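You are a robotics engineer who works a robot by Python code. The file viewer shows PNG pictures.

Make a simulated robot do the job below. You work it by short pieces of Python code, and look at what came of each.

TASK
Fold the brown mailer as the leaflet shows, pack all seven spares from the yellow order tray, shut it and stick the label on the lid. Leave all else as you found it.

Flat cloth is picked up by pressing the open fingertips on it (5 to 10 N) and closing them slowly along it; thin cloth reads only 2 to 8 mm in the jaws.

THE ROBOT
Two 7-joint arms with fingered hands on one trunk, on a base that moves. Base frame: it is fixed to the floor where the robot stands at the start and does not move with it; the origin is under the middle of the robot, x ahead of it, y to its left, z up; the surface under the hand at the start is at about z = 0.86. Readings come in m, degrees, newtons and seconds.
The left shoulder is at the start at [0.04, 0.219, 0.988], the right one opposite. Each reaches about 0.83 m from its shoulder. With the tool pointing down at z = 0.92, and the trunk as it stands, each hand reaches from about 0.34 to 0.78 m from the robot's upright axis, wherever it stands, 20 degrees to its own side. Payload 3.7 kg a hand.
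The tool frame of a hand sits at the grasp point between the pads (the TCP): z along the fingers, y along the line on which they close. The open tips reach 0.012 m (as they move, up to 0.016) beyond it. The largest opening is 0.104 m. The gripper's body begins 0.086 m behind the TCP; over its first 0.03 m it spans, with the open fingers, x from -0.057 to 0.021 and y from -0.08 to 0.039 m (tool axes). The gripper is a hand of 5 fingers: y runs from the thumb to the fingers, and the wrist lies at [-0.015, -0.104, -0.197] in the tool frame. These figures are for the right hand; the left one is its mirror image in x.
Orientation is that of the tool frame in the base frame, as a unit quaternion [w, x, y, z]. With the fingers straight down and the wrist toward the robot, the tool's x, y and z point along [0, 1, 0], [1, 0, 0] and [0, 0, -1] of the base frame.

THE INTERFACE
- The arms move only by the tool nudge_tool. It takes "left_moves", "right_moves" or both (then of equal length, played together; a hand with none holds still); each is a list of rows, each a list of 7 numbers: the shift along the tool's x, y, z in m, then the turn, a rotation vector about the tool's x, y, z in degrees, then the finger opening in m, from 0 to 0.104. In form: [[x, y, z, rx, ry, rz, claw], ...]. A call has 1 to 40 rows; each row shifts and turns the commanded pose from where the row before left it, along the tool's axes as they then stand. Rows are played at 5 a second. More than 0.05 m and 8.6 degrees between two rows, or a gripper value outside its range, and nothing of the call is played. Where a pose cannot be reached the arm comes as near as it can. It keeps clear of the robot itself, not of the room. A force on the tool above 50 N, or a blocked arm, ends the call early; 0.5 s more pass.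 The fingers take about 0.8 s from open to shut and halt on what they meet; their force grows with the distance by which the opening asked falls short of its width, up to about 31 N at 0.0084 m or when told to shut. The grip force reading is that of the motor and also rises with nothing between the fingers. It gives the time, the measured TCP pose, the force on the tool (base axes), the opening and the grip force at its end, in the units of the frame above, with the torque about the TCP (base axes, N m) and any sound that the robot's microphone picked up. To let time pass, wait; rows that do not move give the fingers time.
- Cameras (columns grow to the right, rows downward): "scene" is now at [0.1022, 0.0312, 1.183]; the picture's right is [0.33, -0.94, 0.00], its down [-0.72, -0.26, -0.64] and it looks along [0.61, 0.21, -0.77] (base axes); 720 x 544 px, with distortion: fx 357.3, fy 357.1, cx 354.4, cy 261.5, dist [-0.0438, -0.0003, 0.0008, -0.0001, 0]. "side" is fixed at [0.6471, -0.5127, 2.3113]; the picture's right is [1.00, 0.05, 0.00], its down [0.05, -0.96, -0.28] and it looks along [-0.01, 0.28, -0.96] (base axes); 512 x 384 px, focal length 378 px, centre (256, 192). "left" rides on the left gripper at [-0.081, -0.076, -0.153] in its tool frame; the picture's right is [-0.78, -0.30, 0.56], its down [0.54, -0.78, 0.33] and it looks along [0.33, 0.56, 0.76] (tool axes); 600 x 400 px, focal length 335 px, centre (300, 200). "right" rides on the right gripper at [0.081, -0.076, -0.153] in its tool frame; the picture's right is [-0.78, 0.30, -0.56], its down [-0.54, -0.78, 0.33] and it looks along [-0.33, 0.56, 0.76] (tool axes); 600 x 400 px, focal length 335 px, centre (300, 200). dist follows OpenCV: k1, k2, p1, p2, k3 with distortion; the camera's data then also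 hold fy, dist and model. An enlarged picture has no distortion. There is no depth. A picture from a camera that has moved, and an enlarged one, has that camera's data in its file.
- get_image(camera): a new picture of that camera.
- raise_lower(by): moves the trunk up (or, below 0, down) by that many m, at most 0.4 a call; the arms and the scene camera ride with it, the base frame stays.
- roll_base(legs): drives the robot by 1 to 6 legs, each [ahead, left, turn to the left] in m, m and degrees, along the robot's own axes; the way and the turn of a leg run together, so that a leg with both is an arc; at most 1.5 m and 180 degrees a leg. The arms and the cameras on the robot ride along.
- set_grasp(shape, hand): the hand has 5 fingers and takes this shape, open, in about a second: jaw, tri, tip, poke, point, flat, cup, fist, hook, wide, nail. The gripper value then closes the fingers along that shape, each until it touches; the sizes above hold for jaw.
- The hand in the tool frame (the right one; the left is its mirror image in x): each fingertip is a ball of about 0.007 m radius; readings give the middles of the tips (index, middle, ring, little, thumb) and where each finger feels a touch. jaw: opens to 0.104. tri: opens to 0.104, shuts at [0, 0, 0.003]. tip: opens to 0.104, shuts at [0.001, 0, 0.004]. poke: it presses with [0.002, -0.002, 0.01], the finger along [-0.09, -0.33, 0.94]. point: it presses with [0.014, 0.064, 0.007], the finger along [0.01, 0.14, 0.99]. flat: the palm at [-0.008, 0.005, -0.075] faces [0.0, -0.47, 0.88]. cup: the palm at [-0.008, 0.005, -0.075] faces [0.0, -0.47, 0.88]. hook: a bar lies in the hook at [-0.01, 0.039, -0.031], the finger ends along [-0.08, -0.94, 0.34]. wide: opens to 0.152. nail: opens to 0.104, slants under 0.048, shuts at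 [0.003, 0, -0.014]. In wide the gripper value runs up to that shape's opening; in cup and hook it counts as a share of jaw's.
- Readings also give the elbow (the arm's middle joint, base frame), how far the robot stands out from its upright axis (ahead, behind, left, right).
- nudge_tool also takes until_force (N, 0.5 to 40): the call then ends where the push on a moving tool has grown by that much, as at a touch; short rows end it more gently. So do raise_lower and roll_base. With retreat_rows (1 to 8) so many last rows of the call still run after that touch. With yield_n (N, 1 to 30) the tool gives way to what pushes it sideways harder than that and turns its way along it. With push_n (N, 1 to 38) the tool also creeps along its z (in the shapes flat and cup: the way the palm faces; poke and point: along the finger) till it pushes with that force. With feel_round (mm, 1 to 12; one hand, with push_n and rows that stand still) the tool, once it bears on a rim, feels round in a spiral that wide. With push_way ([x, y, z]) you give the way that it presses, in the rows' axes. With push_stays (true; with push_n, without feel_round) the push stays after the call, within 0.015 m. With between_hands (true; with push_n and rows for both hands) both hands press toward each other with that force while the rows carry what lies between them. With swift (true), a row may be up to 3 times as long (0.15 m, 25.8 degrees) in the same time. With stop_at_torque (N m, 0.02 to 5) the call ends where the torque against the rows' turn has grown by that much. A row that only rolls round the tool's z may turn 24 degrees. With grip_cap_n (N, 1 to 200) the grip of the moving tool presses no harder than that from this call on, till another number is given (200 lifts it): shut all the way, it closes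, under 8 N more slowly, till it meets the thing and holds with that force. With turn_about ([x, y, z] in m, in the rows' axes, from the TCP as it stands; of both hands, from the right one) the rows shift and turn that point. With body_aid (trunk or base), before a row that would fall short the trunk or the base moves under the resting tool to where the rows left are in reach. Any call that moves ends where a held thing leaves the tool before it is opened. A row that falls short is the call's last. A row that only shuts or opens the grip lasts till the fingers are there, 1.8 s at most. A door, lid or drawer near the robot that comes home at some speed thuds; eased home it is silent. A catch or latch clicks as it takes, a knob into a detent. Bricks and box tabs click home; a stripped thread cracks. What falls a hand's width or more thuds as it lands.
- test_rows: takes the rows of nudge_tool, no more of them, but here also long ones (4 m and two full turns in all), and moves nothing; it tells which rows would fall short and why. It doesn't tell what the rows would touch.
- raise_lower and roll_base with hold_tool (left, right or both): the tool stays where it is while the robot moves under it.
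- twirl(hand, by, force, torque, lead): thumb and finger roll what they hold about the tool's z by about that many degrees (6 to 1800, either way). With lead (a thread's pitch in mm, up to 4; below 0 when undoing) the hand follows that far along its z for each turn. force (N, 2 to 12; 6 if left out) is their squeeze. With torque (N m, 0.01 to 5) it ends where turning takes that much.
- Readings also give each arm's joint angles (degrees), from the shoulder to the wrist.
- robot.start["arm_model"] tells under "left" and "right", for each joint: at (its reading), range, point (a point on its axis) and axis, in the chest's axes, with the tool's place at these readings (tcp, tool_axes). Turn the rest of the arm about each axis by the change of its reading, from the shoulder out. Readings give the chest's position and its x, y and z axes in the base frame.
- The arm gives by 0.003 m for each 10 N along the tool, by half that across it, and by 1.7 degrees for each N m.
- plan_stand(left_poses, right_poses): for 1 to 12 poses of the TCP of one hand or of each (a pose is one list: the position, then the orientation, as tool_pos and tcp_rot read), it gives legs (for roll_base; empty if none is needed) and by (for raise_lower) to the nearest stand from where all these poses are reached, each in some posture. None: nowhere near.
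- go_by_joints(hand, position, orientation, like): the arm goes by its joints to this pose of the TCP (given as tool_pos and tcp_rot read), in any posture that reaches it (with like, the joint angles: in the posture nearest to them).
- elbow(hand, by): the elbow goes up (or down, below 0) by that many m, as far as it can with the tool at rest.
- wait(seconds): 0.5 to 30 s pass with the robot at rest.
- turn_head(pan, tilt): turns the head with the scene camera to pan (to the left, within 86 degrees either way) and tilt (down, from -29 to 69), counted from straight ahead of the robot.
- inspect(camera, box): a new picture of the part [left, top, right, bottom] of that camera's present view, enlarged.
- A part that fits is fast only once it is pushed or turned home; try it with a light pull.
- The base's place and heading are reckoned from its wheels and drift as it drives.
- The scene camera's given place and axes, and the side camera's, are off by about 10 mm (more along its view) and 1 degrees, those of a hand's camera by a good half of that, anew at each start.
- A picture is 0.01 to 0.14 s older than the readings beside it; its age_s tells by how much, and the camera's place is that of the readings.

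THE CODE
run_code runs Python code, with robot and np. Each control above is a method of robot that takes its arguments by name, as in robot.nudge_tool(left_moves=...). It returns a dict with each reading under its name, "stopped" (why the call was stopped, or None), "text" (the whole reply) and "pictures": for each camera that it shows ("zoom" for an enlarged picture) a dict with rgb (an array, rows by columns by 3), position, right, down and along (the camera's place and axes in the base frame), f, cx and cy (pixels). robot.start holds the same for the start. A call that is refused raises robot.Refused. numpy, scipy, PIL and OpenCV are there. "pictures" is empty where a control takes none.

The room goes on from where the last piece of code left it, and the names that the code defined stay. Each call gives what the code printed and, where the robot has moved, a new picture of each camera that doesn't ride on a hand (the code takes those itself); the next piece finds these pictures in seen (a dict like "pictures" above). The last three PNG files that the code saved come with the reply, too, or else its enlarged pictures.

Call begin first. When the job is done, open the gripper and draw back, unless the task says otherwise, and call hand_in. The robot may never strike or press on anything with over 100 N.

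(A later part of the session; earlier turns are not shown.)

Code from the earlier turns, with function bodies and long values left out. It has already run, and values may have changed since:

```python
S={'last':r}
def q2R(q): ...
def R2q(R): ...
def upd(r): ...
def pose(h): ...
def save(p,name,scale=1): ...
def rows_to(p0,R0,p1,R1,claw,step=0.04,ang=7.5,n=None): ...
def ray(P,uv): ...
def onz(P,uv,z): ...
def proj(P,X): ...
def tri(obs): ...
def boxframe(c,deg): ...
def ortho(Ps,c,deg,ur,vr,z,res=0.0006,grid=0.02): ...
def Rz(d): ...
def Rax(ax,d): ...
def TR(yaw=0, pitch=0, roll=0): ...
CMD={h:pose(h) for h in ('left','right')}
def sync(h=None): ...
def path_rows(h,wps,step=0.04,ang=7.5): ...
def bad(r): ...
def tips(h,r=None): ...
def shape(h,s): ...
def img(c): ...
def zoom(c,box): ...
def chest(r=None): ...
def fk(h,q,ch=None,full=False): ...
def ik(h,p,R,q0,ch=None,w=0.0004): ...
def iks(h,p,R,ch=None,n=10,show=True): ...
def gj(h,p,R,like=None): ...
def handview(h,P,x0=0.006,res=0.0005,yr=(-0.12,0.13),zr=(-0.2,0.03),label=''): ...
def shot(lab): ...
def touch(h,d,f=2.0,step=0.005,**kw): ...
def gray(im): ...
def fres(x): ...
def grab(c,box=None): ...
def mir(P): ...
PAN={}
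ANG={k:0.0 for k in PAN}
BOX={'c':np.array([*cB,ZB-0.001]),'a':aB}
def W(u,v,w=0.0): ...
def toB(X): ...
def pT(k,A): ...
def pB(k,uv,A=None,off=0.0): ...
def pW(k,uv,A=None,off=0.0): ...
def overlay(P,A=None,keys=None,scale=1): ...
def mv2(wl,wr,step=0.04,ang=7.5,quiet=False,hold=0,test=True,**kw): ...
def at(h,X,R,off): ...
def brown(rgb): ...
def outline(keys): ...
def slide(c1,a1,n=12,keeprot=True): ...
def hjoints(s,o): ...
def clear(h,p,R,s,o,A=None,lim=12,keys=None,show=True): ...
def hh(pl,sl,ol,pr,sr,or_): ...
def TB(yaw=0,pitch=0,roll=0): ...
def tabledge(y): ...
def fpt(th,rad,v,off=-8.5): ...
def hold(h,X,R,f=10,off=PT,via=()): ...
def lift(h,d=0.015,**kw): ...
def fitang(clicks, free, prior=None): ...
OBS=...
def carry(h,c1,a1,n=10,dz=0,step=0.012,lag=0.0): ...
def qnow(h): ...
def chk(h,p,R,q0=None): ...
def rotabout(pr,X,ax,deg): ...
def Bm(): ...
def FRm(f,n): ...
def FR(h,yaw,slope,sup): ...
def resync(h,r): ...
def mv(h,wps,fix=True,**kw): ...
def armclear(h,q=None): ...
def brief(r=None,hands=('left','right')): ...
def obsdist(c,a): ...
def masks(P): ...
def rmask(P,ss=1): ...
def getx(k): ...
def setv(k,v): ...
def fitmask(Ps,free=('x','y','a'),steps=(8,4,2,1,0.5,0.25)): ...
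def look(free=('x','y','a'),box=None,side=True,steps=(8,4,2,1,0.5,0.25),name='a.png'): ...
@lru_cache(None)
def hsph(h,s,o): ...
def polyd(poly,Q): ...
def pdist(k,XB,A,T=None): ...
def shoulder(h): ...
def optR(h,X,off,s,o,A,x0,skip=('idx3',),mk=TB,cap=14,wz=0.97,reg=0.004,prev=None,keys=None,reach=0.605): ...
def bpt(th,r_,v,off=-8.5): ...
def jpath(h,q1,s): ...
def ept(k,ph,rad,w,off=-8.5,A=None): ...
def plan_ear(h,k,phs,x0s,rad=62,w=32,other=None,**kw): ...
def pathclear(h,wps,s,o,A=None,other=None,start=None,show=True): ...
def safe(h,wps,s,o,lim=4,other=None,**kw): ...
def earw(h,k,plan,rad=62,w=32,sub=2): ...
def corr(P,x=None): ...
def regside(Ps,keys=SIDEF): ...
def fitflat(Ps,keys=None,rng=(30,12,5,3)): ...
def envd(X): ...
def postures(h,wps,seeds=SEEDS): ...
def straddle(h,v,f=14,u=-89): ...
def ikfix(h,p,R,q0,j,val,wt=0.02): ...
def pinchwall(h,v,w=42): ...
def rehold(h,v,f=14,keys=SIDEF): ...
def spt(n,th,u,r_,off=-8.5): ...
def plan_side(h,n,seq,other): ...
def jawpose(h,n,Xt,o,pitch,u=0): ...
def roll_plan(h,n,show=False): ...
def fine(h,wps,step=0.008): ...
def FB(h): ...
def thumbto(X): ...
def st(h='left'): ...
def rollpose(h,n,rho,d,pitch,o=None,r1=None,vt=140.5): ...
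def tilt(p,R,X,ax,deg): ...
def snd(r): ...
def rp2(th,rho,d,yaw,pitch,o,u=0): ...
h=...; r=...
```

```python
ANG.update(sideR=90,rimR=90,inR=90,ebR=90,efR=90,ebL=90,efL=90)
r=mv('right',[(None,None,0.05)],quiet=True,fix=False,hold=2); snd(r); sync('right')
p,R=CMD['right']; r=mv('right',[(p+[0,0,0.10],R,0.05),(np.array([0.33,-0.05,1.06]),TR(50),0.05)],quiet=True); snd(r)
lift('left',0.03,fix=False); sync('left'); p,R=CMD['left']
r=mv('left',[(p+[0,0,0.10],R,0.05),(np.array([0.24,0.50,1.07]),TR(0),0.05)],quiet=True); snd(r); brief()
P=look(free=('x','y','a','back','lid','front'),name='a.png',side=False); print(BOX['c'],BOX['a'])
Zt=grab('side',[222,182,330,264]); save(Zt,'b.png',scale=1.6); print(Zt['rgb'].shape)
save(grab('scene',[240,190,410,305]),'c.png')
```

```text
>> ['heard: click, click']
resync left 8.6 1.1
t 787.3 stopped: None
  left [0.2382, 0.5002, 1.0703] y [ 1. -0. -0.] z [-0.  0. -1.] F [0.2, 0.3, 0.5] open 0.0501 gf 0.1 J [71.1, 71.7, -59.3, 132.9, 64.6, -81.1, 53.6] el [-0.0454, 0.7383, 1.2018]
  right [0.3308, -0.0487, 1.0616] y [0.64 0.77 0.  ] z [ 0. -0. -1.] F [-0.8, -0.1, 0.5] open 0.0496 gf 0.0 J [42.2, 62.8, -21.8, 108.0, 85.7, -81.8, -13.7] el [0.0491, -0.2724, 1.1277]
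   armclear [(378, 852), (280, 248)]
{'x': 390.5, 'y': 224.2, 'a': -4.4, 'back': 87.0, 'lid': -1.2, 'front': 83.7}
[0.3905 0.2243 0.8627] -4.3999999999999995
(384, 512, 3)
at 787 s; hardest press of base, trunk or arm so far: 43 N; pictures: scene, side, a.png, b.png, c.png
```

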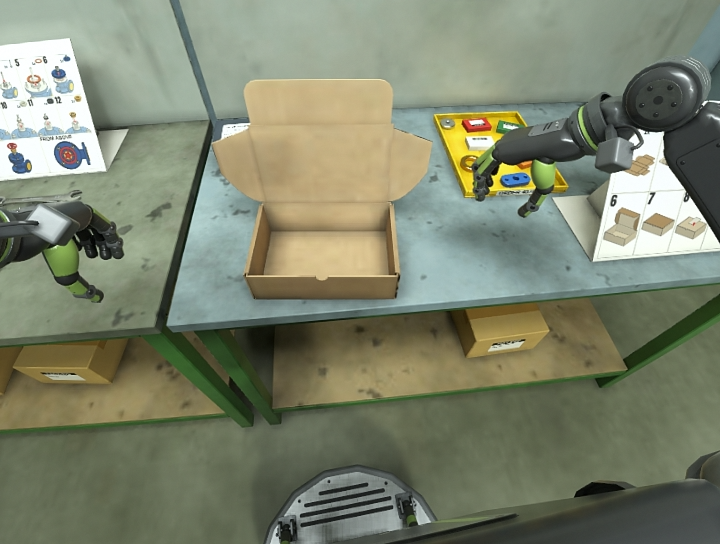

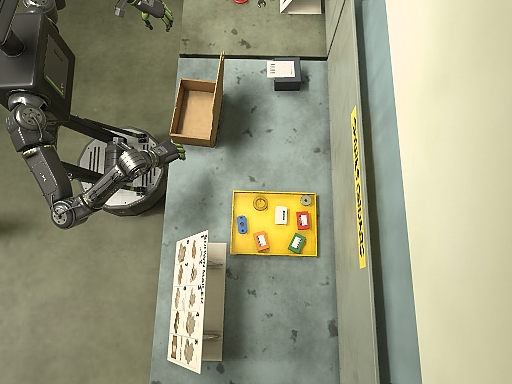

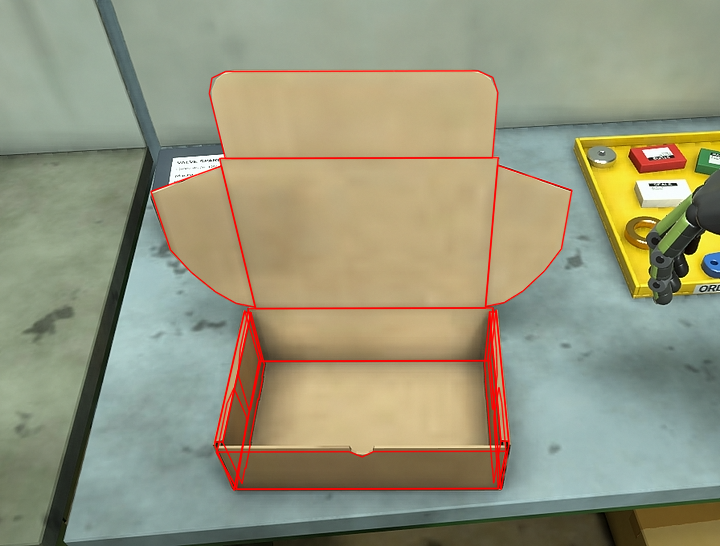

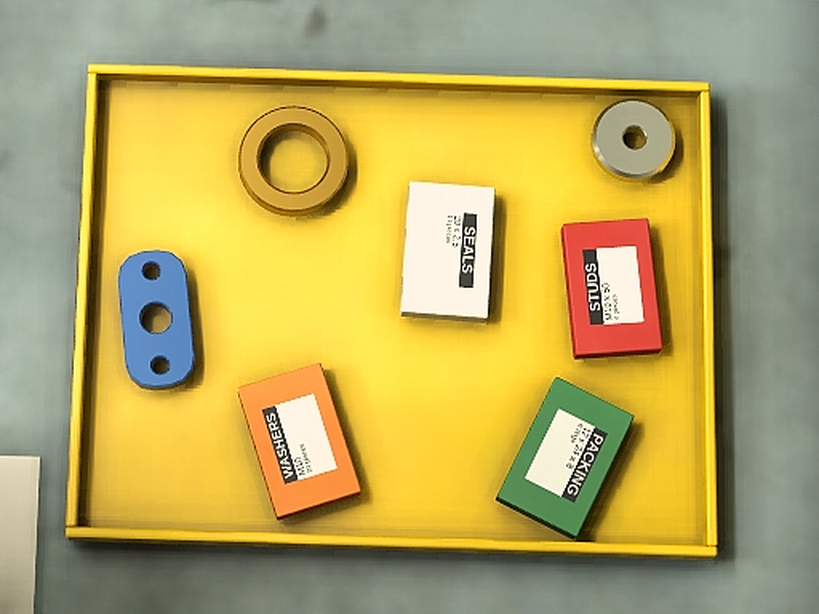

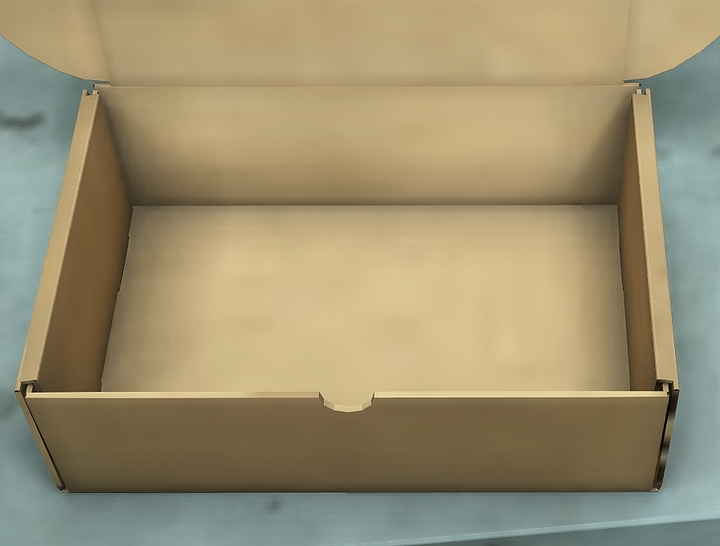

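```python
ANG['front']=88
print(obsdist(np.array([0.48,0.28]),30),obsdist(np.array([0.48,0.28]),15),obsdist(np.array([0.48,0.28]),40))
print(OBS)
mv('right',[(np.array([0.30,0.08,1.03]),TR(25),0.055),(W(-87,-25,130),TB(10),0.055),(W(-87,-25,42),TB(10),0.055)],quiet=True)
mv('right',[(None,None,0.0)],hold=3,grip_cap_n=15,quiet=True,fix=False); sync('right'); st('right')
P=look(free=('x','y','a'),name='a.png',side=False)
```

```text
{'disp': 124, 'tray': 240, 'leaf': 436} {'disp': 125, 'tray': 248, 'leaf': 440} {'disp': 114, 'tray': 233, 'leaf': 437}
{'disp': array([[0.675, 0.364],
       [0.83 , 0.364],
       [0.83 , 0.485],
       [0.675, 0.485]]), 'tray': array([[ 0.553, -0.103],
       [ 0.9  , -0.103],
       [ 0.9  , -0.36 ],
       [ 0.553, -0.36 ]]), 'leaf': array([[ 0.345, -0.313],
       [ 0.55 , -0.313],
       [ 0.55 , -0.8  ],
       [ 0.345, -0.8  ]])}
t 794.4 F [ 0.2 -0.3 -0.1] M [ 0.02 -0.03  0.01] o 0.0009 gf 15.0 mid [-80. -34.  41.] th [-94. -26.  41.] touch [1, 1, 1, 0, 1] None
{'x': 391.5, 'y': 225.2, 'a': -4.4}
at 794 s; hardest press of base, trunk or arm so far: 43 N; pictures: scene, side, a.png
```

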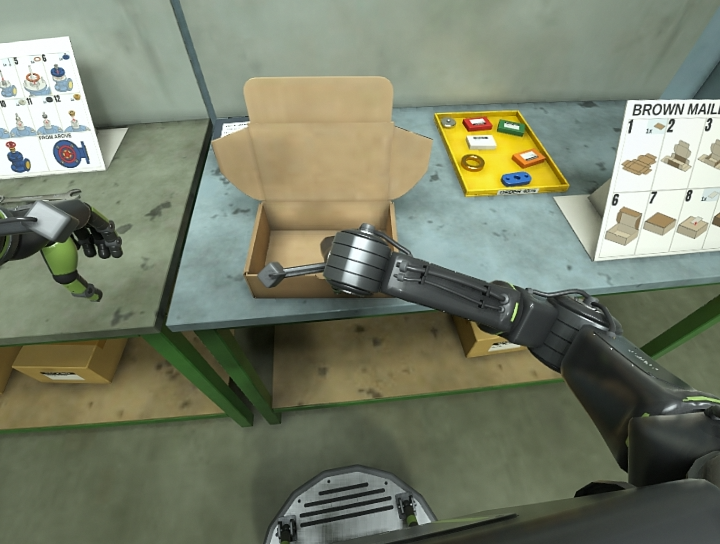

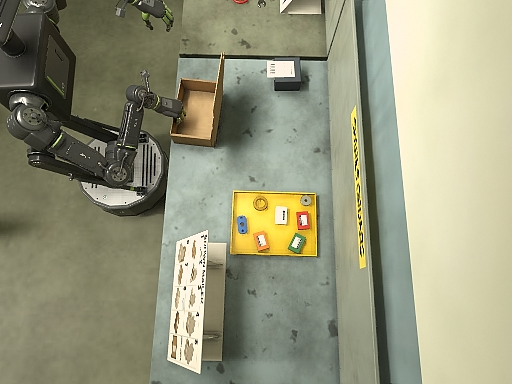

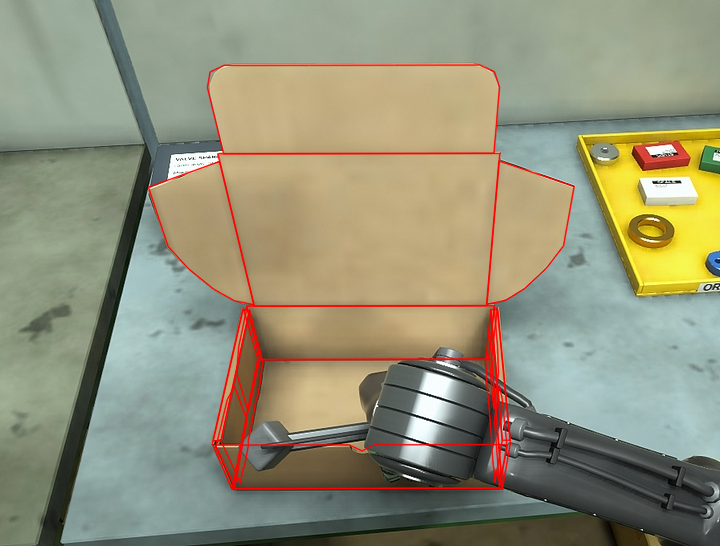

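```python
carry('right',(0.45,0.255),12); P=look(free=('x','y','a'),name='a.png',side=False)
carry('right',(0.475,0.28),30); P=look(free=('x','y','a'),name='b.png',side=False); snd(S['last'])
```

```text
{'disp': 177, 'tray': 185, 'leaf': 352} {'disp': 174, 'tray': 189, 'leaf': 364} {'disp': 169, 'tray': 196, 'leaf': 376} {'disp': 163, 'tray': 207, 'leaf': 389} {'disp': 154, 'tray': 219, 'leaf': 403} t 796.9 stopped: None
  right [0.3726, 0.2121, 0.9062] y [0.93 0.37 0.  ] z [ 0. -0. -1.] F [0.6, 0.1, 0.2] open 0.0006 gf 15.0 J [49.1, 24.0, -59.2, 100.4, 28.7, -78.3, 43.9] el [0.1472, -0.0991, 1.0395]
  > right_touch: [[0.0063, 0.0021, 0.0035], [-0.0098, -0.0019, 0.0034], -, -, [-0.0007, -0.0032, 0.0011]]
   armclear [(151, 265)]
{'x': 453.5, 'y': 250.0, 'a': 10.4}
{'disp': 148, 'tray': 224, 'leaf': 411} {'disp': 148, 'tray': 239, 'leaf': 423} {'disp': 141, 'tray': 245, 'leaf': 426} {'disp': 134, 'tray': 243, 'leaf': 431} {'disp': 129, 'tray': 242, 'leaf': 436} t 799.4 stopped: None
  right [0.4101, 0.2162, 0.9064] y [ 0.75  0.66 -0.  ] z [-0. -0. -1.] F [-0.1, -0.4, 0.1] open 0.0 gf 14.8 J [54.7, 24.5, -59.7, 87.1, 47.3, -64.5, 16.2] el [0.1661, -0.0971, 1.0629]
  > right_touch: [[0.008, 0.0015, 0.0038], [-0.0104, -0.0017, 0.0025], -, -, [-0.0002, -0.0027, 0.0023]]
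   armclear [(161, 261)]
{'x': 470.2, 'y': 282.5, 'a': 33.4}
at 799 s; hardest press of base, trunk or arm so far: 43 N; pictures: scene, side, a.png, b.png
```

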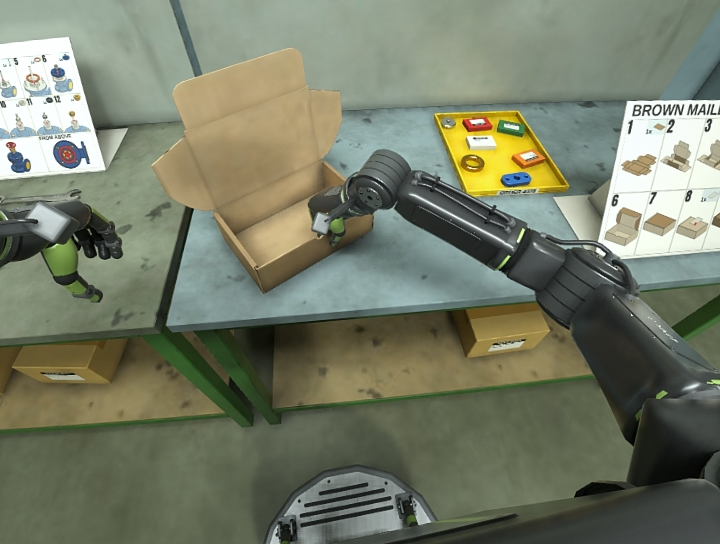

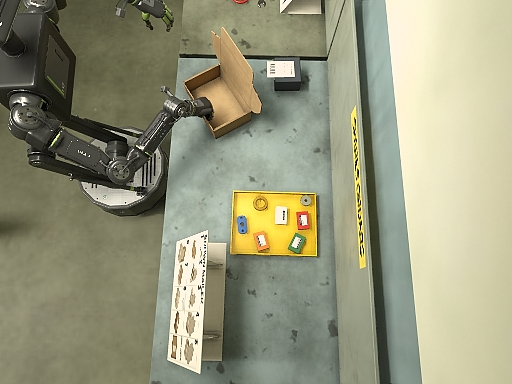

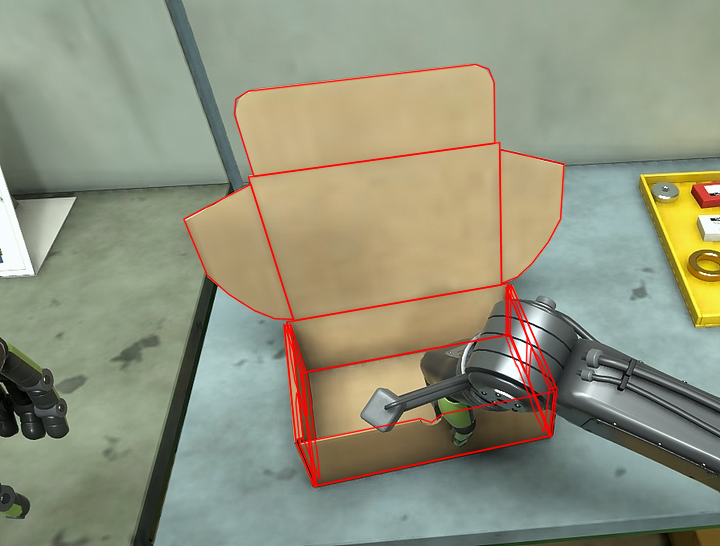

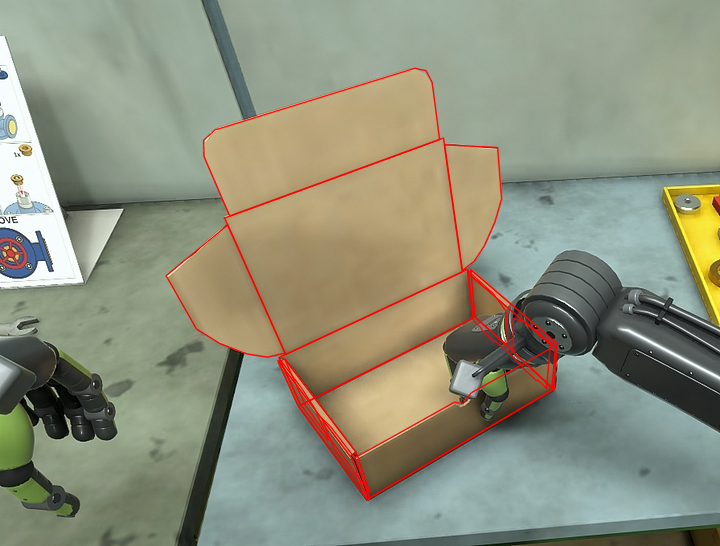

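```python
mv('right',[(None,None,0.06)],hold=2,quiet=True,fix=False); sync('right')
mv('right',[(CMD['right'][0]+[0,0,0.11],None,0.06),(np.array([0.36,0.10,1.05]),TR(25),0.06)],quiet=True)
T1=grab('scene',[425,100,580,205]); save(T1,'a.png',scale=1.5); T2=grab('side',[222,182,330,264])
P=look(free=('x','y','a'),name='b.png',side=False)
```

```text
{'x': 469.2, 'y': 282.0, 'a': 33.6}
at 803 s; hardest press of base, trunk or arm so far: 43 N; pictures: scene, side, a.png, b.png
```

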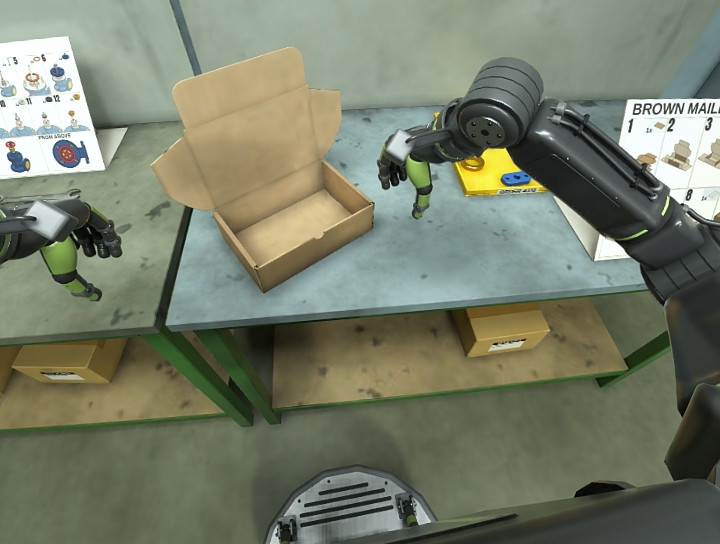

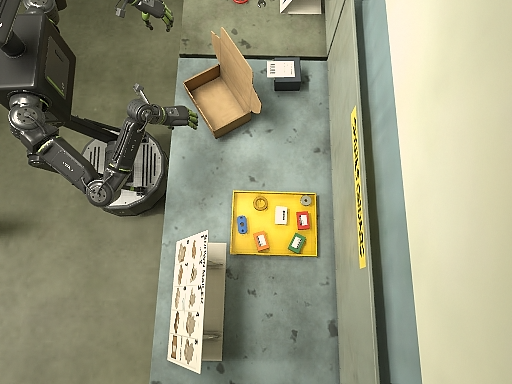

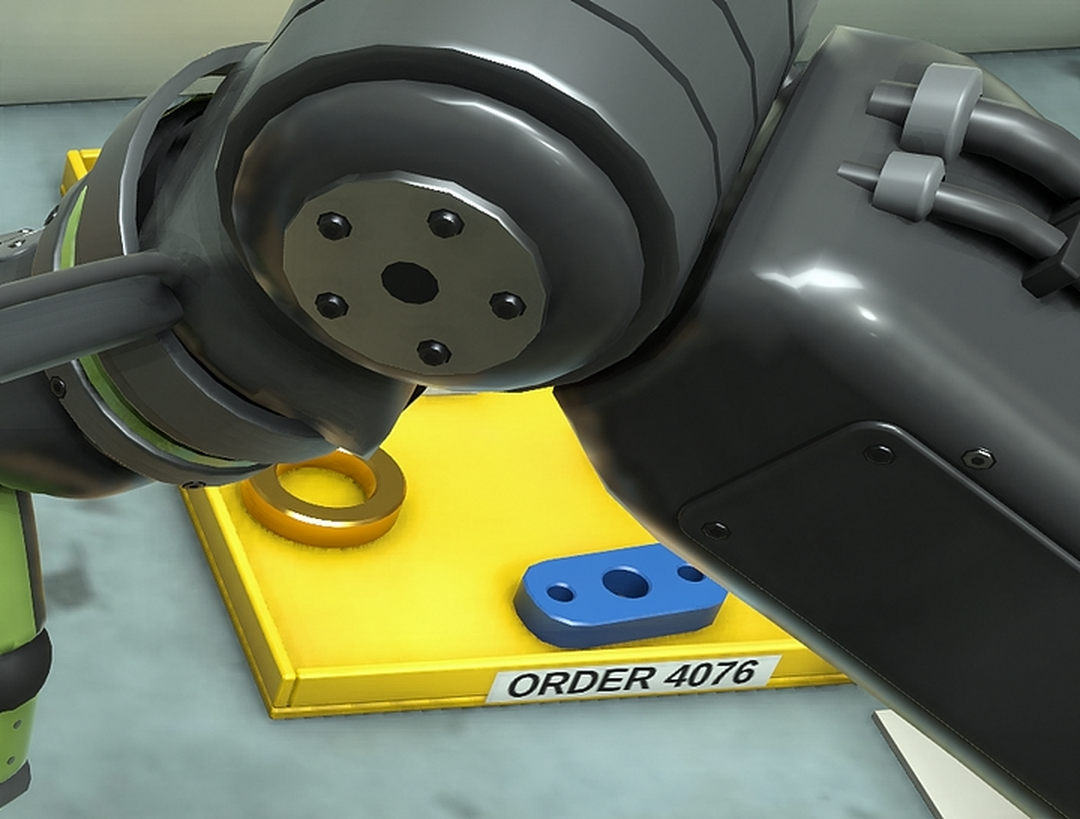

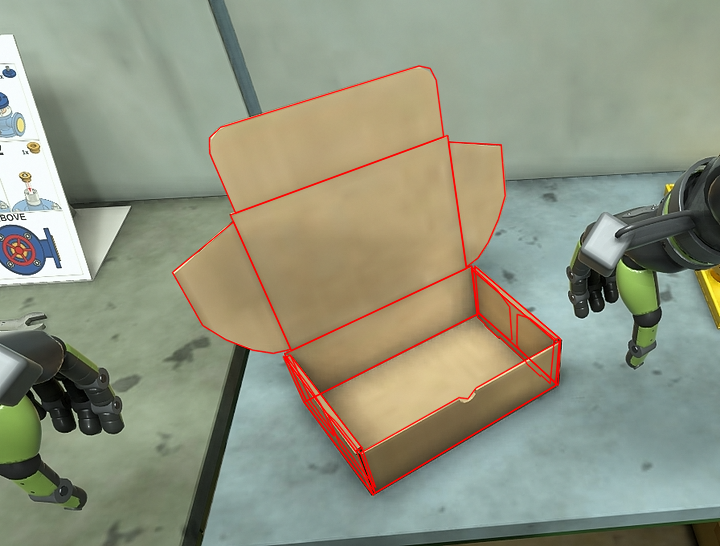

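```python
def sp(px): return onz(T2,np.array(px,float)/1.6,0.882)[0]
IT0={'flange':((156,317),5),'ring':((293,158),0),'white':((448,249),-3),'orange':((299,440),18),'green':((565,455),-27),'red':((611,287),5),'disc':((633,137),-20)}
for k,(px,yw) in IT0.items(): print(k,sp(px).round(3))
def chs(x,y,hd,z): return (np.array([x,y,z]),Rz(hd))
def ev(ch,p,R,seed=np.array([70,45,-65,100,70,-65,10.])):
    q,e,m=ik('right',p,R,seed,ch); pts=fk('right',q,ch,True)[2]
    X=np.r_[np.linspace(pts[1],pts[3],8),np.linspace(pts[3],pts[5],14)]; rad=np.r_[np.full(8,0.06),np.linspace(0.062,0.047,14)]
    C,Rr,Nn=hsph('right','jaw',0.06); m_=np.isin(Nn,['wrist','cam','palm']); X=np.r_[X,(p+C@R.T)[m_]]; rad=np.r_[rad,Rr[m_]]
    a=np.array([0.345,0.861]);b=np.array([0.47,1.11]); t=np.clip((X[:,[0,2]]-a)@(b-a)/((b-a)@(b-a)),0,1); e2=np.linalg.norm(X[:,[0,2]]-(a+t[:,None]*(b-a)),axis=1)
    return q.round(0).tolist(),round(e,3),round(m),'leaf',round(float((np.hypot(e2,np.maximum(0,X[:,1]+0.305))-rad).min())*1000),'d',round(float(np.linalg.norm(pts[5]-pts[1])),3)
for ch in (chs(-0.03,0.10,45,1.16),):
    for k,(px,yw) in IT0.items():
        for rl in (0,-20):
            p=sp(px); p[2]=0.878; print(k,rl,ev(ch,p,TR(yw,4,rl)))
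    for X in (W(0,60,20),W(0,-50,20),W(0,-50,130),np.array([0.56,0.05,1.0])): print(X.round(2),ev(ch,X,TR(30)))
print(TR(0,0,-20)[:,2])
```

```text
flange [ 0.598 -0.242  0.882]
ring [ 0.667 -0.154  0.882]
white [ 0.75  -0.2    0.882]
orange [ 0.675 -0.304  0.882]
green [ 0.812 -0.306  0.882]
red [ 0.836 -0.217  0.882]
disc [ 0.847 -0.135  0.882]
flange 0 ([41.0, 123.0, -92.0, 102.0, 46.0, -6.0, 73.0], np.float64(0.0), 24, 'leaf', -14, 'd', 0.416)
flange -20 ([37.0, 120.0, -85.0, 111.0, 27.0, -34.0, 84.0], np.float64(0.0), 27, 'leaf', 40, 'd', 0.378)
ring 0 ([35.0, 110.0, -72.0, 98.0, 52.0, -26.0, 74.0], np.float64(0.0), 37, 'leaf', 42, 'd', 0.429)
ring -20 ([26.0, 104.0, -59.0, 102.0, 41.0, -52.0, 73.0], np.float64(0.0), 42, 'leaf', 65, 'd', 0.414)
white 0 ([29.0, 100.0, -61.0, 72.0, 83.0, -26.0, 38.0], np.float64(0.0), 47, 'leaf', 19, 'd', 0.518)
white -20 ([19.0, 94.0, -45.0, 77.0, 51.0, -48.0, 52.0], np.float64(0.0), 53, 'leaf', 37, 'd', 0.504)
orange 0 ([107.0, 116.0, -112.0, 66.0, 107.0, -43.0, -32.0], np.float64(0.0), 31, 'leaf', -52, 'd', 0.535)
orange -20 ([34.0, 114.0, -86.0, 84.0, 61.0, -5.0, 39.0], np.float64(0.0), 33, 'leaf', -30, 'd', 0.482)
green 0 ([38.0, 76.0, -32.0, 27.0, 62.0, -45.0, 24.0], np.float64(0.0), 25, 'leaf', 35, 'd', 0.603)
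green -20 ([63.0, 64.0, -42.0, 10.0, 31.0, -50.0, 24.0], np.float64(0.009), 8, 'leaf', 108, 'd', 0.611)
red 0 ([56.0, 65.0, -5.0, 12.0, 54.0, -49.0, -30.0], np.float64(0.005), 10, 'leaf', 85, 'd', 0.611)
red -20 ([40.0, 73.0, -34.0, 40.0, 52.0, -45.0, 6.0], np.float64(0.0), 38, 'leaf', 61, 'd', 0.587)
disc 0 ([55.0, 67.0, -46.0, 38.0, 48.0, -52.0, 41.0], np.float64(0.0), 36, 'leaf', 97, 'd', 0.59)
disc -20 ([68.0, 52.0, -45.0, 18.0, 21.0, -59.0, 33.0], np.float64(0.001), 16, 'leaf', 183, 'd', 0.609)
[0.44 0.33 0.88] ([78.0, 43.0, -92.0, 114.0, 41.0, -84.0, 91.0], np.float64(0.0), 30, 'leaf', 241, 'd', 0.365)
[0.5  0.24 0.88] ([66.0, 63.0, -78.0, 120.0, 40.0, -77.0, 77.0], np.float64(0.0), 24, 'leaf', 128, 'd', 0.34)
[0.5  0.24 0.99] ([93.0, 64.0, -88.0, 122.0, 58.0, -83.0, 74.0], np.float64(0.0), 22, 'leaf', 138, 'd', 0.331)
[0.56 0.05 1.  ] ([46.0, 105.0, -46.0, 123.0, 74.0, -57.0, 46.0], np.float64(0.0), 21, 'leaf', 103, 'd', 0.325)
[ 0.     -0.342  -0.9397]
at 803 s; hardest press of base, trunk or arm so far: 43 N; pictures: none, as the robot has not moved
```

```python
for ch in (chs(-0.03,0.22,10,1.20),chs(-0.03,0.20,20,1.17)):
    print('A',ch[0])
    for k in ('flange','ring','white','orange'):
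        px,yw=IT0[k]
        for rl in (-12,-24):
            p=sp(px); p[2]=0.878; print(k,rl,ev(ch,p,TR(yw,4,rl)))
    for X in (W(0,60,20),W(0,-50,130),np.array([0.56,0.05,1.0])): print(X.round(2),ev(ch,X,TR(33)))
for ch in (chs(-0.02,0.07,42,1.11),chs(-0.02,0.08,50,1.14)):
    print('B',ch[0])
    for k in ('green','red','disc'):
        px,yw=IT0[k]
        for rl in (0,-12):
            p=sp(px); p[2]=0.878; print(k,rl,ev(ch,p,TR(yw,5,rl)))
    for X in (W(0,60,20),W(0,-50,130),np.array([0.58,0.05,1.0])): print(X.round(2),ev(ch,X,TR(33)))
```

```text
A [-0.03  0.22  1.2 ]
flange -12 ([39.0, 68.0, -44.0, 75.0, 55.0, -44.0, 11.0], np.float64(0.0), 69, 'leaf', 26, 'd', 0.509)
flange -24 ([40.0, 67.0, -48.0, 80.0, 36.0, -49.0, 22.0], np.float64(0.0), 64, 'leaf', 58, 'd', 0.492)
ring -12 ([54.0, 51.0, -53.0, 65.0, 41.0, -52.0, 23.0], np.float64(0.0), 63, 'leaf', 96, 'd', 0.537)
ring -24 ([55.0, 49.0, -57.0, 67.0, 27.0, -59.0, 28.0], np.float64(0.0), 56, 'leaf', 116, 'd', 0.531)
white -12 ([73.0, 29.0, -47.0, 8.0, 49.0, -35.0, -11.0], np.float64(0.122), 6, 'leaf', 127, 'd', 0.611)
white -24 ([73.0, 26.0, -53.0, 8.0, 33.0, -35.0, 1.0], np.float64(0.082), 6, 'leaf', 157, 'd', 0.611)
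orange -12 ([69.0, 44.0, -43.0, 8.0, 87.0, -45.0, -65.0], np.float64(0.042), 6, 'leaf', -8, 'd', 0.611)
orange -24 ([54.0, 52.0, -39.0, 38.0, 65.0, -39.0, -40.0], np.float64(0.0), 36, 'leaf', 1, 'd', 0.59)
[0.44 0.33 0.88] ([66.0, 20.0, -84.0, 101.0, 36.0, -72.0, 62.0], np.float64(0.0), 43, 'leaf', 231, 'd', 0.417)
[0.5  0.24 0.99] ([83.0, 36.0, -82.0, 105.0, 58.0, -69.0, 49.0], np.float64(0.0), 39, 'leaf', 178, 'd', 0.404)
[0.56 0.05 1.  ] ([74.0, 58.0, -68.0, 97.0, 73.0, -63.0, 15.0], np.float64(0.0), 47, 'leaf', 152, 'd', 0.434)
A [-0.03  0.2   1.17]
flange -12 ([21.0, 90.0, -41.0, 87.0, 60.0, -35.0, 28.0], np.float64(0.0), 57, 'leaf', 22, 'd', 0.47)
flange -24 ([22.0, 87.0, -40.0, 92.0, 40.0, -46.0, 38.0], np.float64(0.0), 52, 'leaf', 52, 'd', 0.452)
ring -12 ([49.0, 70.0, -53.0, 79.0, 45.0, -54.0, 34.0], np.float64(0.0), 61, 'leaf', 74, 'd', 0.496)
ring -24 ([53.0, 67.0, -59.0, 81.0, 33.0, -63.0, 37.0], np.float64(0.0), 52, 'leaf', 89, 'd', 0.489)
white -12 ([62.0, 53.0, -50.0, 40.0, 49.0, -48.0, 8.0], np.float64(0.0), 38, 'leaf', 86, 'd', 0.587)
white -24 ([60.0, 50.0, -49.0, 44.0, 32.0, -53.0, 15.0], np.float64(0.0), 42, 'leaf', 107, 'd', 0.581)
orange -12 ([40.0, 67.0, -26.0, 44.0, 81.0, -48.0, -40.0], np.float64(0.0), 42, 'leaf', -31, 'd', 0.58)
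orange -24 ([34.0, 73.0, -33.0, 59.0, 68.0, -38.0, -22.0], np.float64(0.0), 57, 'leaf', -15, 'd', 0.552)
[0.44 0.33 0.88] ([73.0, 29.0, -87.0, 109.0, 39.0, -76.0, 71.0], np.float64(0.0), 35, 'leaf', 221, 'd', 0.386)
[0.5  0.24 0.99] ([88.0, 47.0, -84.0, 112.0, 61.0, -73.0, 56.0], np.float64(0.0), 32, 'leaf', 154, 'd', 0.374)
[0.56 0.05 1.  ] ([74.0, 73.0, -66.0, 106.0, 75.0, -65.0, 21.0], np.float64(0.0), 38, 'leaf', 127, 'd', 0.4)
B [-0.02  0.07  1.11]
green 0 ([44.0, 82.0, -42.0, 46.0, 58.0, -53.0, 40.0], np.float64(0.0), 44, 'leaf', -20, 'd', 0.577)
green -12 ([59.0, 76.0, -53.0, 42.0, 46.0, -61.0, 39.0], np.float64(0.0), 40, 'leaf', 7, 'd', 0.583)
red 0 ([46.0, 72.0, -23.0, 40.0, 66.0, -53.0, -5.0], np.float64(0.0), 38, 'leaf', 14, 'd', 0.587)
red -12 ([45.0, 73.0, -29.0, 48.0, 53.0, -54.0, 6.0], np.float64(0.0), 46, 'leaf', 11, 'd', 0.573)
disc 0 ([63.0, 66.0, -52.0, 48.0, 44.0, -62.0, 47.0], np.float64(0.0), 46, 'leaf', 54, 'd', 0.574)
disc -12 ([72.0, 60.0, -61.0, 40.0, 37.0, -67.0, 44.0], np.float64(0.0), 38, 'leaf', 93, 'd', 0.587)
[0.44 0.33 0.88] ([90.0, 35.0, -95.0, 109.0, 51.0, -82.0, 88.0], np.float64(0.0), 33, 'leaf', 231, 'd', 0.387)
[0.5  0.24 0.99] ([104.0, 54.0, -92.0, 115.0, 67.0, -83.0, 71.0], np.float64(0.0), 29, 'leaf', 133, 'd', 0.362)
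[0.58 0.05 1.  ] ([76.0, 87.0, -58.0, 116.0, 75.0, -77.0, 38.0], np.float64(0.0), 28, 'leaf', 11, 'd', 0.357)
B [-0.02  0.08  1.14]
green 0 ([30.0, 95.0, -63.0, 46.0, 88.0, -35.0, 43.0], np.float64(0.0), 44, 'leaf', 11, 'd', 0.577)
green -12 ([20.0, 89.0, -40.0, 44.0, 65.0, -49.0, 45.0], np.float64(0.0), 42, 'leaf', 24, 'd', 0.581)
red 0 ([-8.0, 86.0, -2.0, 41.0, 101.0, -38.0, -8.0], np.float64(0.0), 39, 'leaf', 20, 'd', 0.586)
red -12 ([23.0, 91.0, -43.0, 50.0, 83.0, -35.0, 13.0], np.float64(0.0), 48, 'leaf', 27, 'd', 0.569)
disc 0 ([42.0, 80.0, -45.0, 53.0, 53.0, -54.0, 52.0], np.float64(0.0), 51, 'leaf', 55, 'd', 0.564)
disc -12 ([56.0, 74.0, -56.0, 48.0, 43.0, -63.0, 49.0], np.float64(0.0), 46, 'leaf', 87, 'd', 0.574)
[0.44 0.33 0.88] ([82.0, 47.0, -93.0, 118.0, 44.0, -85.0, 91.0], np.float64(0.0), 26, 'leaf', 243, 'd', 0.351)
[0.5  0.24 0.99] ([97.0, 68.0, -87.0, 125.0, 62.0, -85.0, 73.0], np.float64(0.0), 19, 'leaf', 135, 'd', 0.32)
[0.58 0.05 1.  ] ([58.0, 109.0, -54.0, 122.0, 79.0, -59.0, 40.0], np.float64(0.0), 22, 'leaf', 74, 'd', 0.331)
at 803 s; hardest press of base, trunk or arm so far: 43 N; pictures: none, as the robot has not moved
```

```python
def ev(ch,p,R,h='left',seed=np.array([70,45,-65,100,70,-65,10.])):
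    q,e,m=ik(h,p,R,seed,ch); pts=fk(h,q,ch,True)[2]
    X=np.r_[np.linspace(pts[1],pts[3],8),np.linspace(pts[3],pts[5],14)]; rad=np.r_[np.full(8,0.06),np.linspace(0.062,0.047,14)]
    XB=toB(X); db=min((pdist(k,XB,ANG)-rad*1000).min() for k in PAN)
    C,Rr,Nn=hsph(h,'jaw',0.06); m_=np.isin(Nn,['wrist','cam','palm']); X=np.r_[X,(p+C@R.T)[m_]]; rad=np.r_[rad,Rr[m_]]
    a=np.array([0.345,0.861]);b=np.array([0.47,1.11]); t=np.clip((X[:,[0,2]]-a)@(b-a)/((b-a)@(b-a)),0,1); e2=np.linalg.norm(X[:,[0,2]]-(a+t[:,None]*(b-a)),axis=1)
    return q.round(0).tolist(),round(float(e),3),round(m),'leaf',round(float((np.hypot(e2,np.maximum(0,X[:,1]+0.305))-rad).min())*1000),'box',round(db),'d',round(float(np.linalg.norm(pts[5]-pts[1])),3)
for ch in (chs(-0.03,-0.22,-38,1.15),chs(-0.02,-0.30,-32,1.13)):
    print('C',ch[0])
    for k in IT0:
        px,yw=IT0[k]; p=sp(px); p[2]=0.878; print(k,ev(ch,p,TR(yw,4,0)))
    for X in (W(0,60,20),W(0,-50,20),W(0,-50,130),np.array([0.56,0.05,1.0])): print(X.round(2),ev(ch,X,TR(33)))
save(grab('side',[160,220,250,300]),'a.png',scale=1.5)
```

```text
C [-0.03 -0.22  1.15]
flange ([71.0, 63.0, -82.0, 108.0, 38.0, -84.0, 92.0], 0.0, 31, 'leaf', 26, 'box', 120, 'd', 0.391)
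ring ([54.0, 74.0, -62.0, 99.0, 41.0, -67.0, 71.0], 0.0, 45, 'leaf', 115, 'box', 110, 'd', 0.427)
white ([61.0, 58.0, -60.0, 72.0, 43.0, -63.0, 54.0], 0.0, 52, 'leaf', 160, 'box', 106, 'd', 0.516)
orange ([75.0, 44.0, -81.0, 78.0, 39.0, -87.0, 92.0], 0.0, 28, 'leaf', 33, 'box', 172, 'd', 0.5)
green ([74.0, 28.0, -42.0, 19.0, 51.0, -48.0, -5.0], 0.001, 17, 'leaf', 92, 'box', 238, 'd', 0.608)
red ([72.0, 33.0, -44.0, 25.0, 29.0, -55.0, 36.0], 0.0, 23, 'leaf', 120, 'box', 210, 'd', 0.604)
disc ([74.0, 39.0, -24.0, 10.0, 48.0, -47.0, -22.0], 0.009, 8, 'leaf', 171, 'box', 192, 'd', 0.611)
[0.44 0.33 0.88] ([41.0, 134.0, -107.0, 100.0, 47.0, -6.0, 92.0], 0.0, 13, 'leaf', 333, 'box', 92, 'd', 0.421)
[0.5  0.24 0.88] ([41.0, 129.0, -93.0, 109.0, 49.0, -26.0, 95.0], 0.0, 18, 'leaf', 333, 'box', 92, 'd', 0.385)
[0.5  0.24 0.99] ([87.0, 136.0, -82.0, 111.0, 66.0, -70.0, 50.0], 0.0, 11, 'leaf', 333, 'box', 161, 'd', 0.381)
[0.56 0.05 1.  ] ([42.0, 117.0, -49.0, 120.0, 67.0, -74.0, 90.0], 0.0, 24, 'leaf', 227, 'box', 232, 'd', 0.342)
C [-0.02 -0.3   1.13]
flange ([69.0, 69.0, -78.0, 113.0, 40.0, -81.0, 85.0], 0.0, 31, 'leaf', 26, 'box', 125, 'd', 0.37)
ring ([53.0, 77.0, -59.0, 100.0, 46.0, -64.0, 62.0], 0.0, 44, 'leaf', 115, 'box', 122, 'd', 0.425)
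white ([57.0, 58.0, -50.0, 74.0, 44.0, -64.0, 44.0], 0.0, 51, 'leaf', 155, 'box', 113, 'd', 0.51)
orange ([78.0, 49.0, -84.0, 86.0, 41.0, -85.0, 90.0], 0.0, 30, 'leaf', 30, 'box', 176, 'd', 0.474)
green ([72.0, 34.0, -47.0, 32.0, 57.0, -53.0, -5.0], 0.0, 30, 'leaf', 94, 'box', 228, 'd', 0.598)
red ([73.0, 37.0, -53.0, 33.0, 39.0, -56.0, 33.0], 0.0, 31, 'leaf', 114, 'box', 211, 'd', 0.597)
disc ([78.0, 39.0, -28.0, 8.0, 54.0, -49.0, -30.0], 0.054, 6, 'leaf', 136, 'box', 213, 'd', 0.611)
[0.44 0.33 0.88] ([61.0, 132.0, -103.0, 85.0, 101.0, -23.0, 20.0], 0.0, 15, 'leaf', 297, 'box', 92, 'd', 0.477)
[0.5  0.24 0.88] ([34.0, 126.0, -87.0, 97.0, 74.0, -17.0, 68.0], 0.0, 21, 'leaf', 297, 'box', 92, 'd', 0.433)
[0.5  0.24 0.99] ([87.0, 129.0, -79.0, 97.0, 72.0, -68.0, 36.0], 0.0, 18, 'leaf', 297, 'box', 161, 'd', 0.434)
[0.56 0.05 1.  ] ([48.0, 116.0, -50.0, 113.0, 70.0, -71.0, 76.0], 0.0, 31, 'leaf', 227, 'box', 231, 'd', 0.37)
at 803 s; hardest press of base, trunk or arm so far: 43 N; pictures: a.png
```

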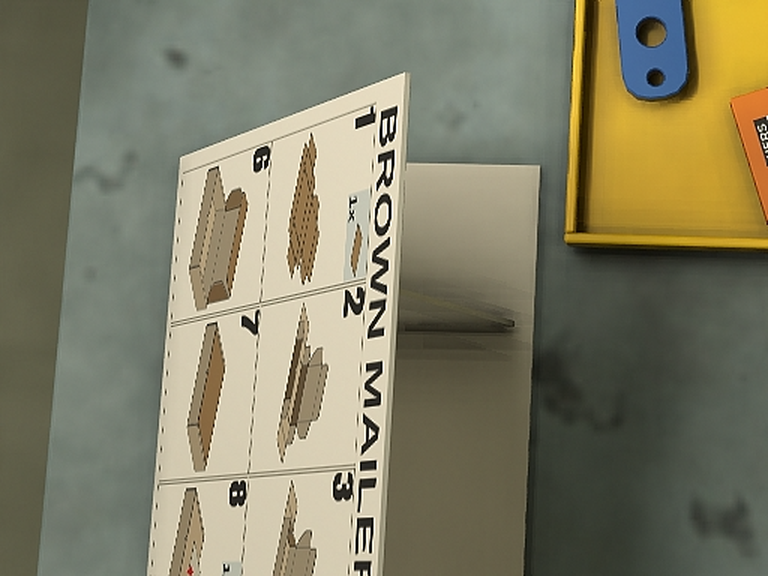

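```python
def base(): return np.array(S['last']['robot x, y, heading'])
def rel(a,l,z): b=base(); return np.r_[b[:2]+(Rz(b[2])@[a,l,0])[:2],z]
def legto(x,y,hd=None,b=None):
    b=base() if b is None else b; d=Rz(-b[2])@[x-b[0],y-b[1],0]; return [float(d[0]),float(d[1]),0.0]
def drive(legs,**kw):
    r=upd(robot.roll_base(legs=legs,**kw)); sync('left'); sync('right'); print('base',base(),r['stopped'],r['hardest press of base, trunk or arm so far']); snd(r); return r
mv('right',[(np.array([0.30,-0.05,1.03]),TR(20),0.06),(rel(0.31,-0.48,0.98),TR(5),0.06)])
mv('left',[(rel(0.31,0.48,1.06),TR(15),0.06)])
drive([legto(-0.15,-0.34)])
drive([[0,0,float(-25-base()[2])]])
upd(robot.turn_head(pan=35,tilt=45))
brief()
```

```text
t 806.8 stopped: None
  right [0.2064, -0.2383, 0.9796] y [1.   0.09 0.01] z [ 0.01 -0.   -1.  ] F [0.0, 0.1, 0.6] open 0.0588 gf 0.1 J [33.0, 119.4, -65.6, 123.4, 80.7, -17.0, 21.7] el [-0.1356, -0.2959, 1.3467]
   armclear [(309, 314)]
resync right 3.6 0.6
t 809.4 stopped: None
  left [0.108, 0.716, 1.0633] y [0.97 0.26 0.  ] z [ 0.  0. -1.] F [0.7, 0.3, -0.3] open 0.0586 gf 0.1 J [69.1, 120.1, -70.0, 127.3, 85.0, -50.3, 24.2] el [-0.291, 0.7033, 1.2829]
   armclear [(433, 882)]
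resync left 5.6 0.2
base [-0.1464 -0.3315  5.7   ] None 43 N
base [ -0.149   -0.3303 -24.8   ] None 43 N
t 817.8 stopped: None
  left [0.338, -0.0285, 1.0581] y [ 0.97 -0.26 -0.01] z [-0.01  0.   -1.  ] F [-1.1, 0.3, 0.6] open 0.0586 gf 0.1 J [68.4, 118.5, -69.8, 126.6, 83.8, -50.7, 25.2] el [-0.0082, 0.1667, 1.2812]
  right [-0.0672, -0.8992, 0.9802] y [ 0.91 -0.43 -0.  ] z [ 0.  0. -1.] F [0.0, 0.2, 0.3] open 0.0588 gf 0.0 J [32.5, 120.4, -65.3, 123.3, 84.8, -16.9, 18.6] el [-0.3852, -0.7724, 1.351]
   armclear [(350, 372), (494, 556)]
at 818 s; hardest press of base, trunk or arm so far: 43 N; pictures: scene, side
```

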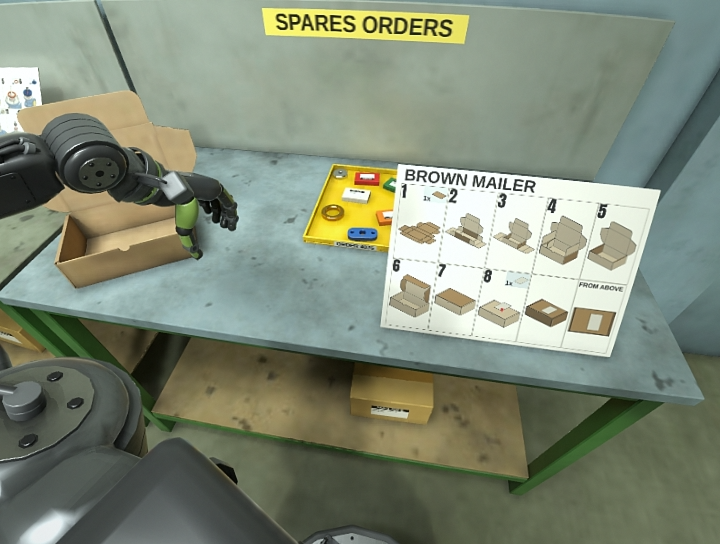

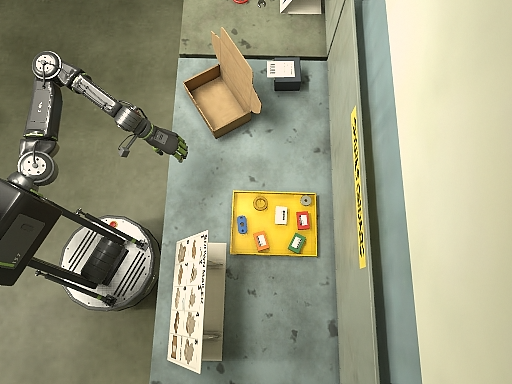

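```python
save(grab('scene',[380,250,540,345]),'a.png',scale=1.5); L2=grab('scene',[515,270,625,355]); save(L2,'b.png',scale=1.5)
drive([legto(-0.015,-0.31)]); brief()
T1=grab('scene',[270,165,450,300]); save(T1,'c.png',scale=1.5)
```

```text
base [ -0.0117  -0.3152 -24.9   ] None 43 N
t 819.6 stopped: None
  left [0.4752, -0.0118, 1.0576] y [ 0.97 -0.26 -0.01] z [-0.01  0.   -1.  ] F [0.5, 0.0, -0.2] open 0.0586 gf 0.1 J [68.4, 118.4, -69.8, 126.5, 83.8, -50.7, 25.2] el [0.1282, 0.1793, 1.2813]
  right [0.0658, -0.8808, 0.9793] y [ 0.9  -0.43 -0.  ] z [-0.  0. -1.] F [-0.1, 0.4, 0.0] open 0.0588 gf 0.1 J [32.5, 120.3, -65.3, 123.3, 84.7, -16.9, 18.6] el [-0.254, -0.755, 1.3521]
   armclear [(334, 329), (392, 436)]
at 820 s; hardest press of base, trunk or arm so far: 43 N; pictures: scene, side, a.png, b.png, c.png
```

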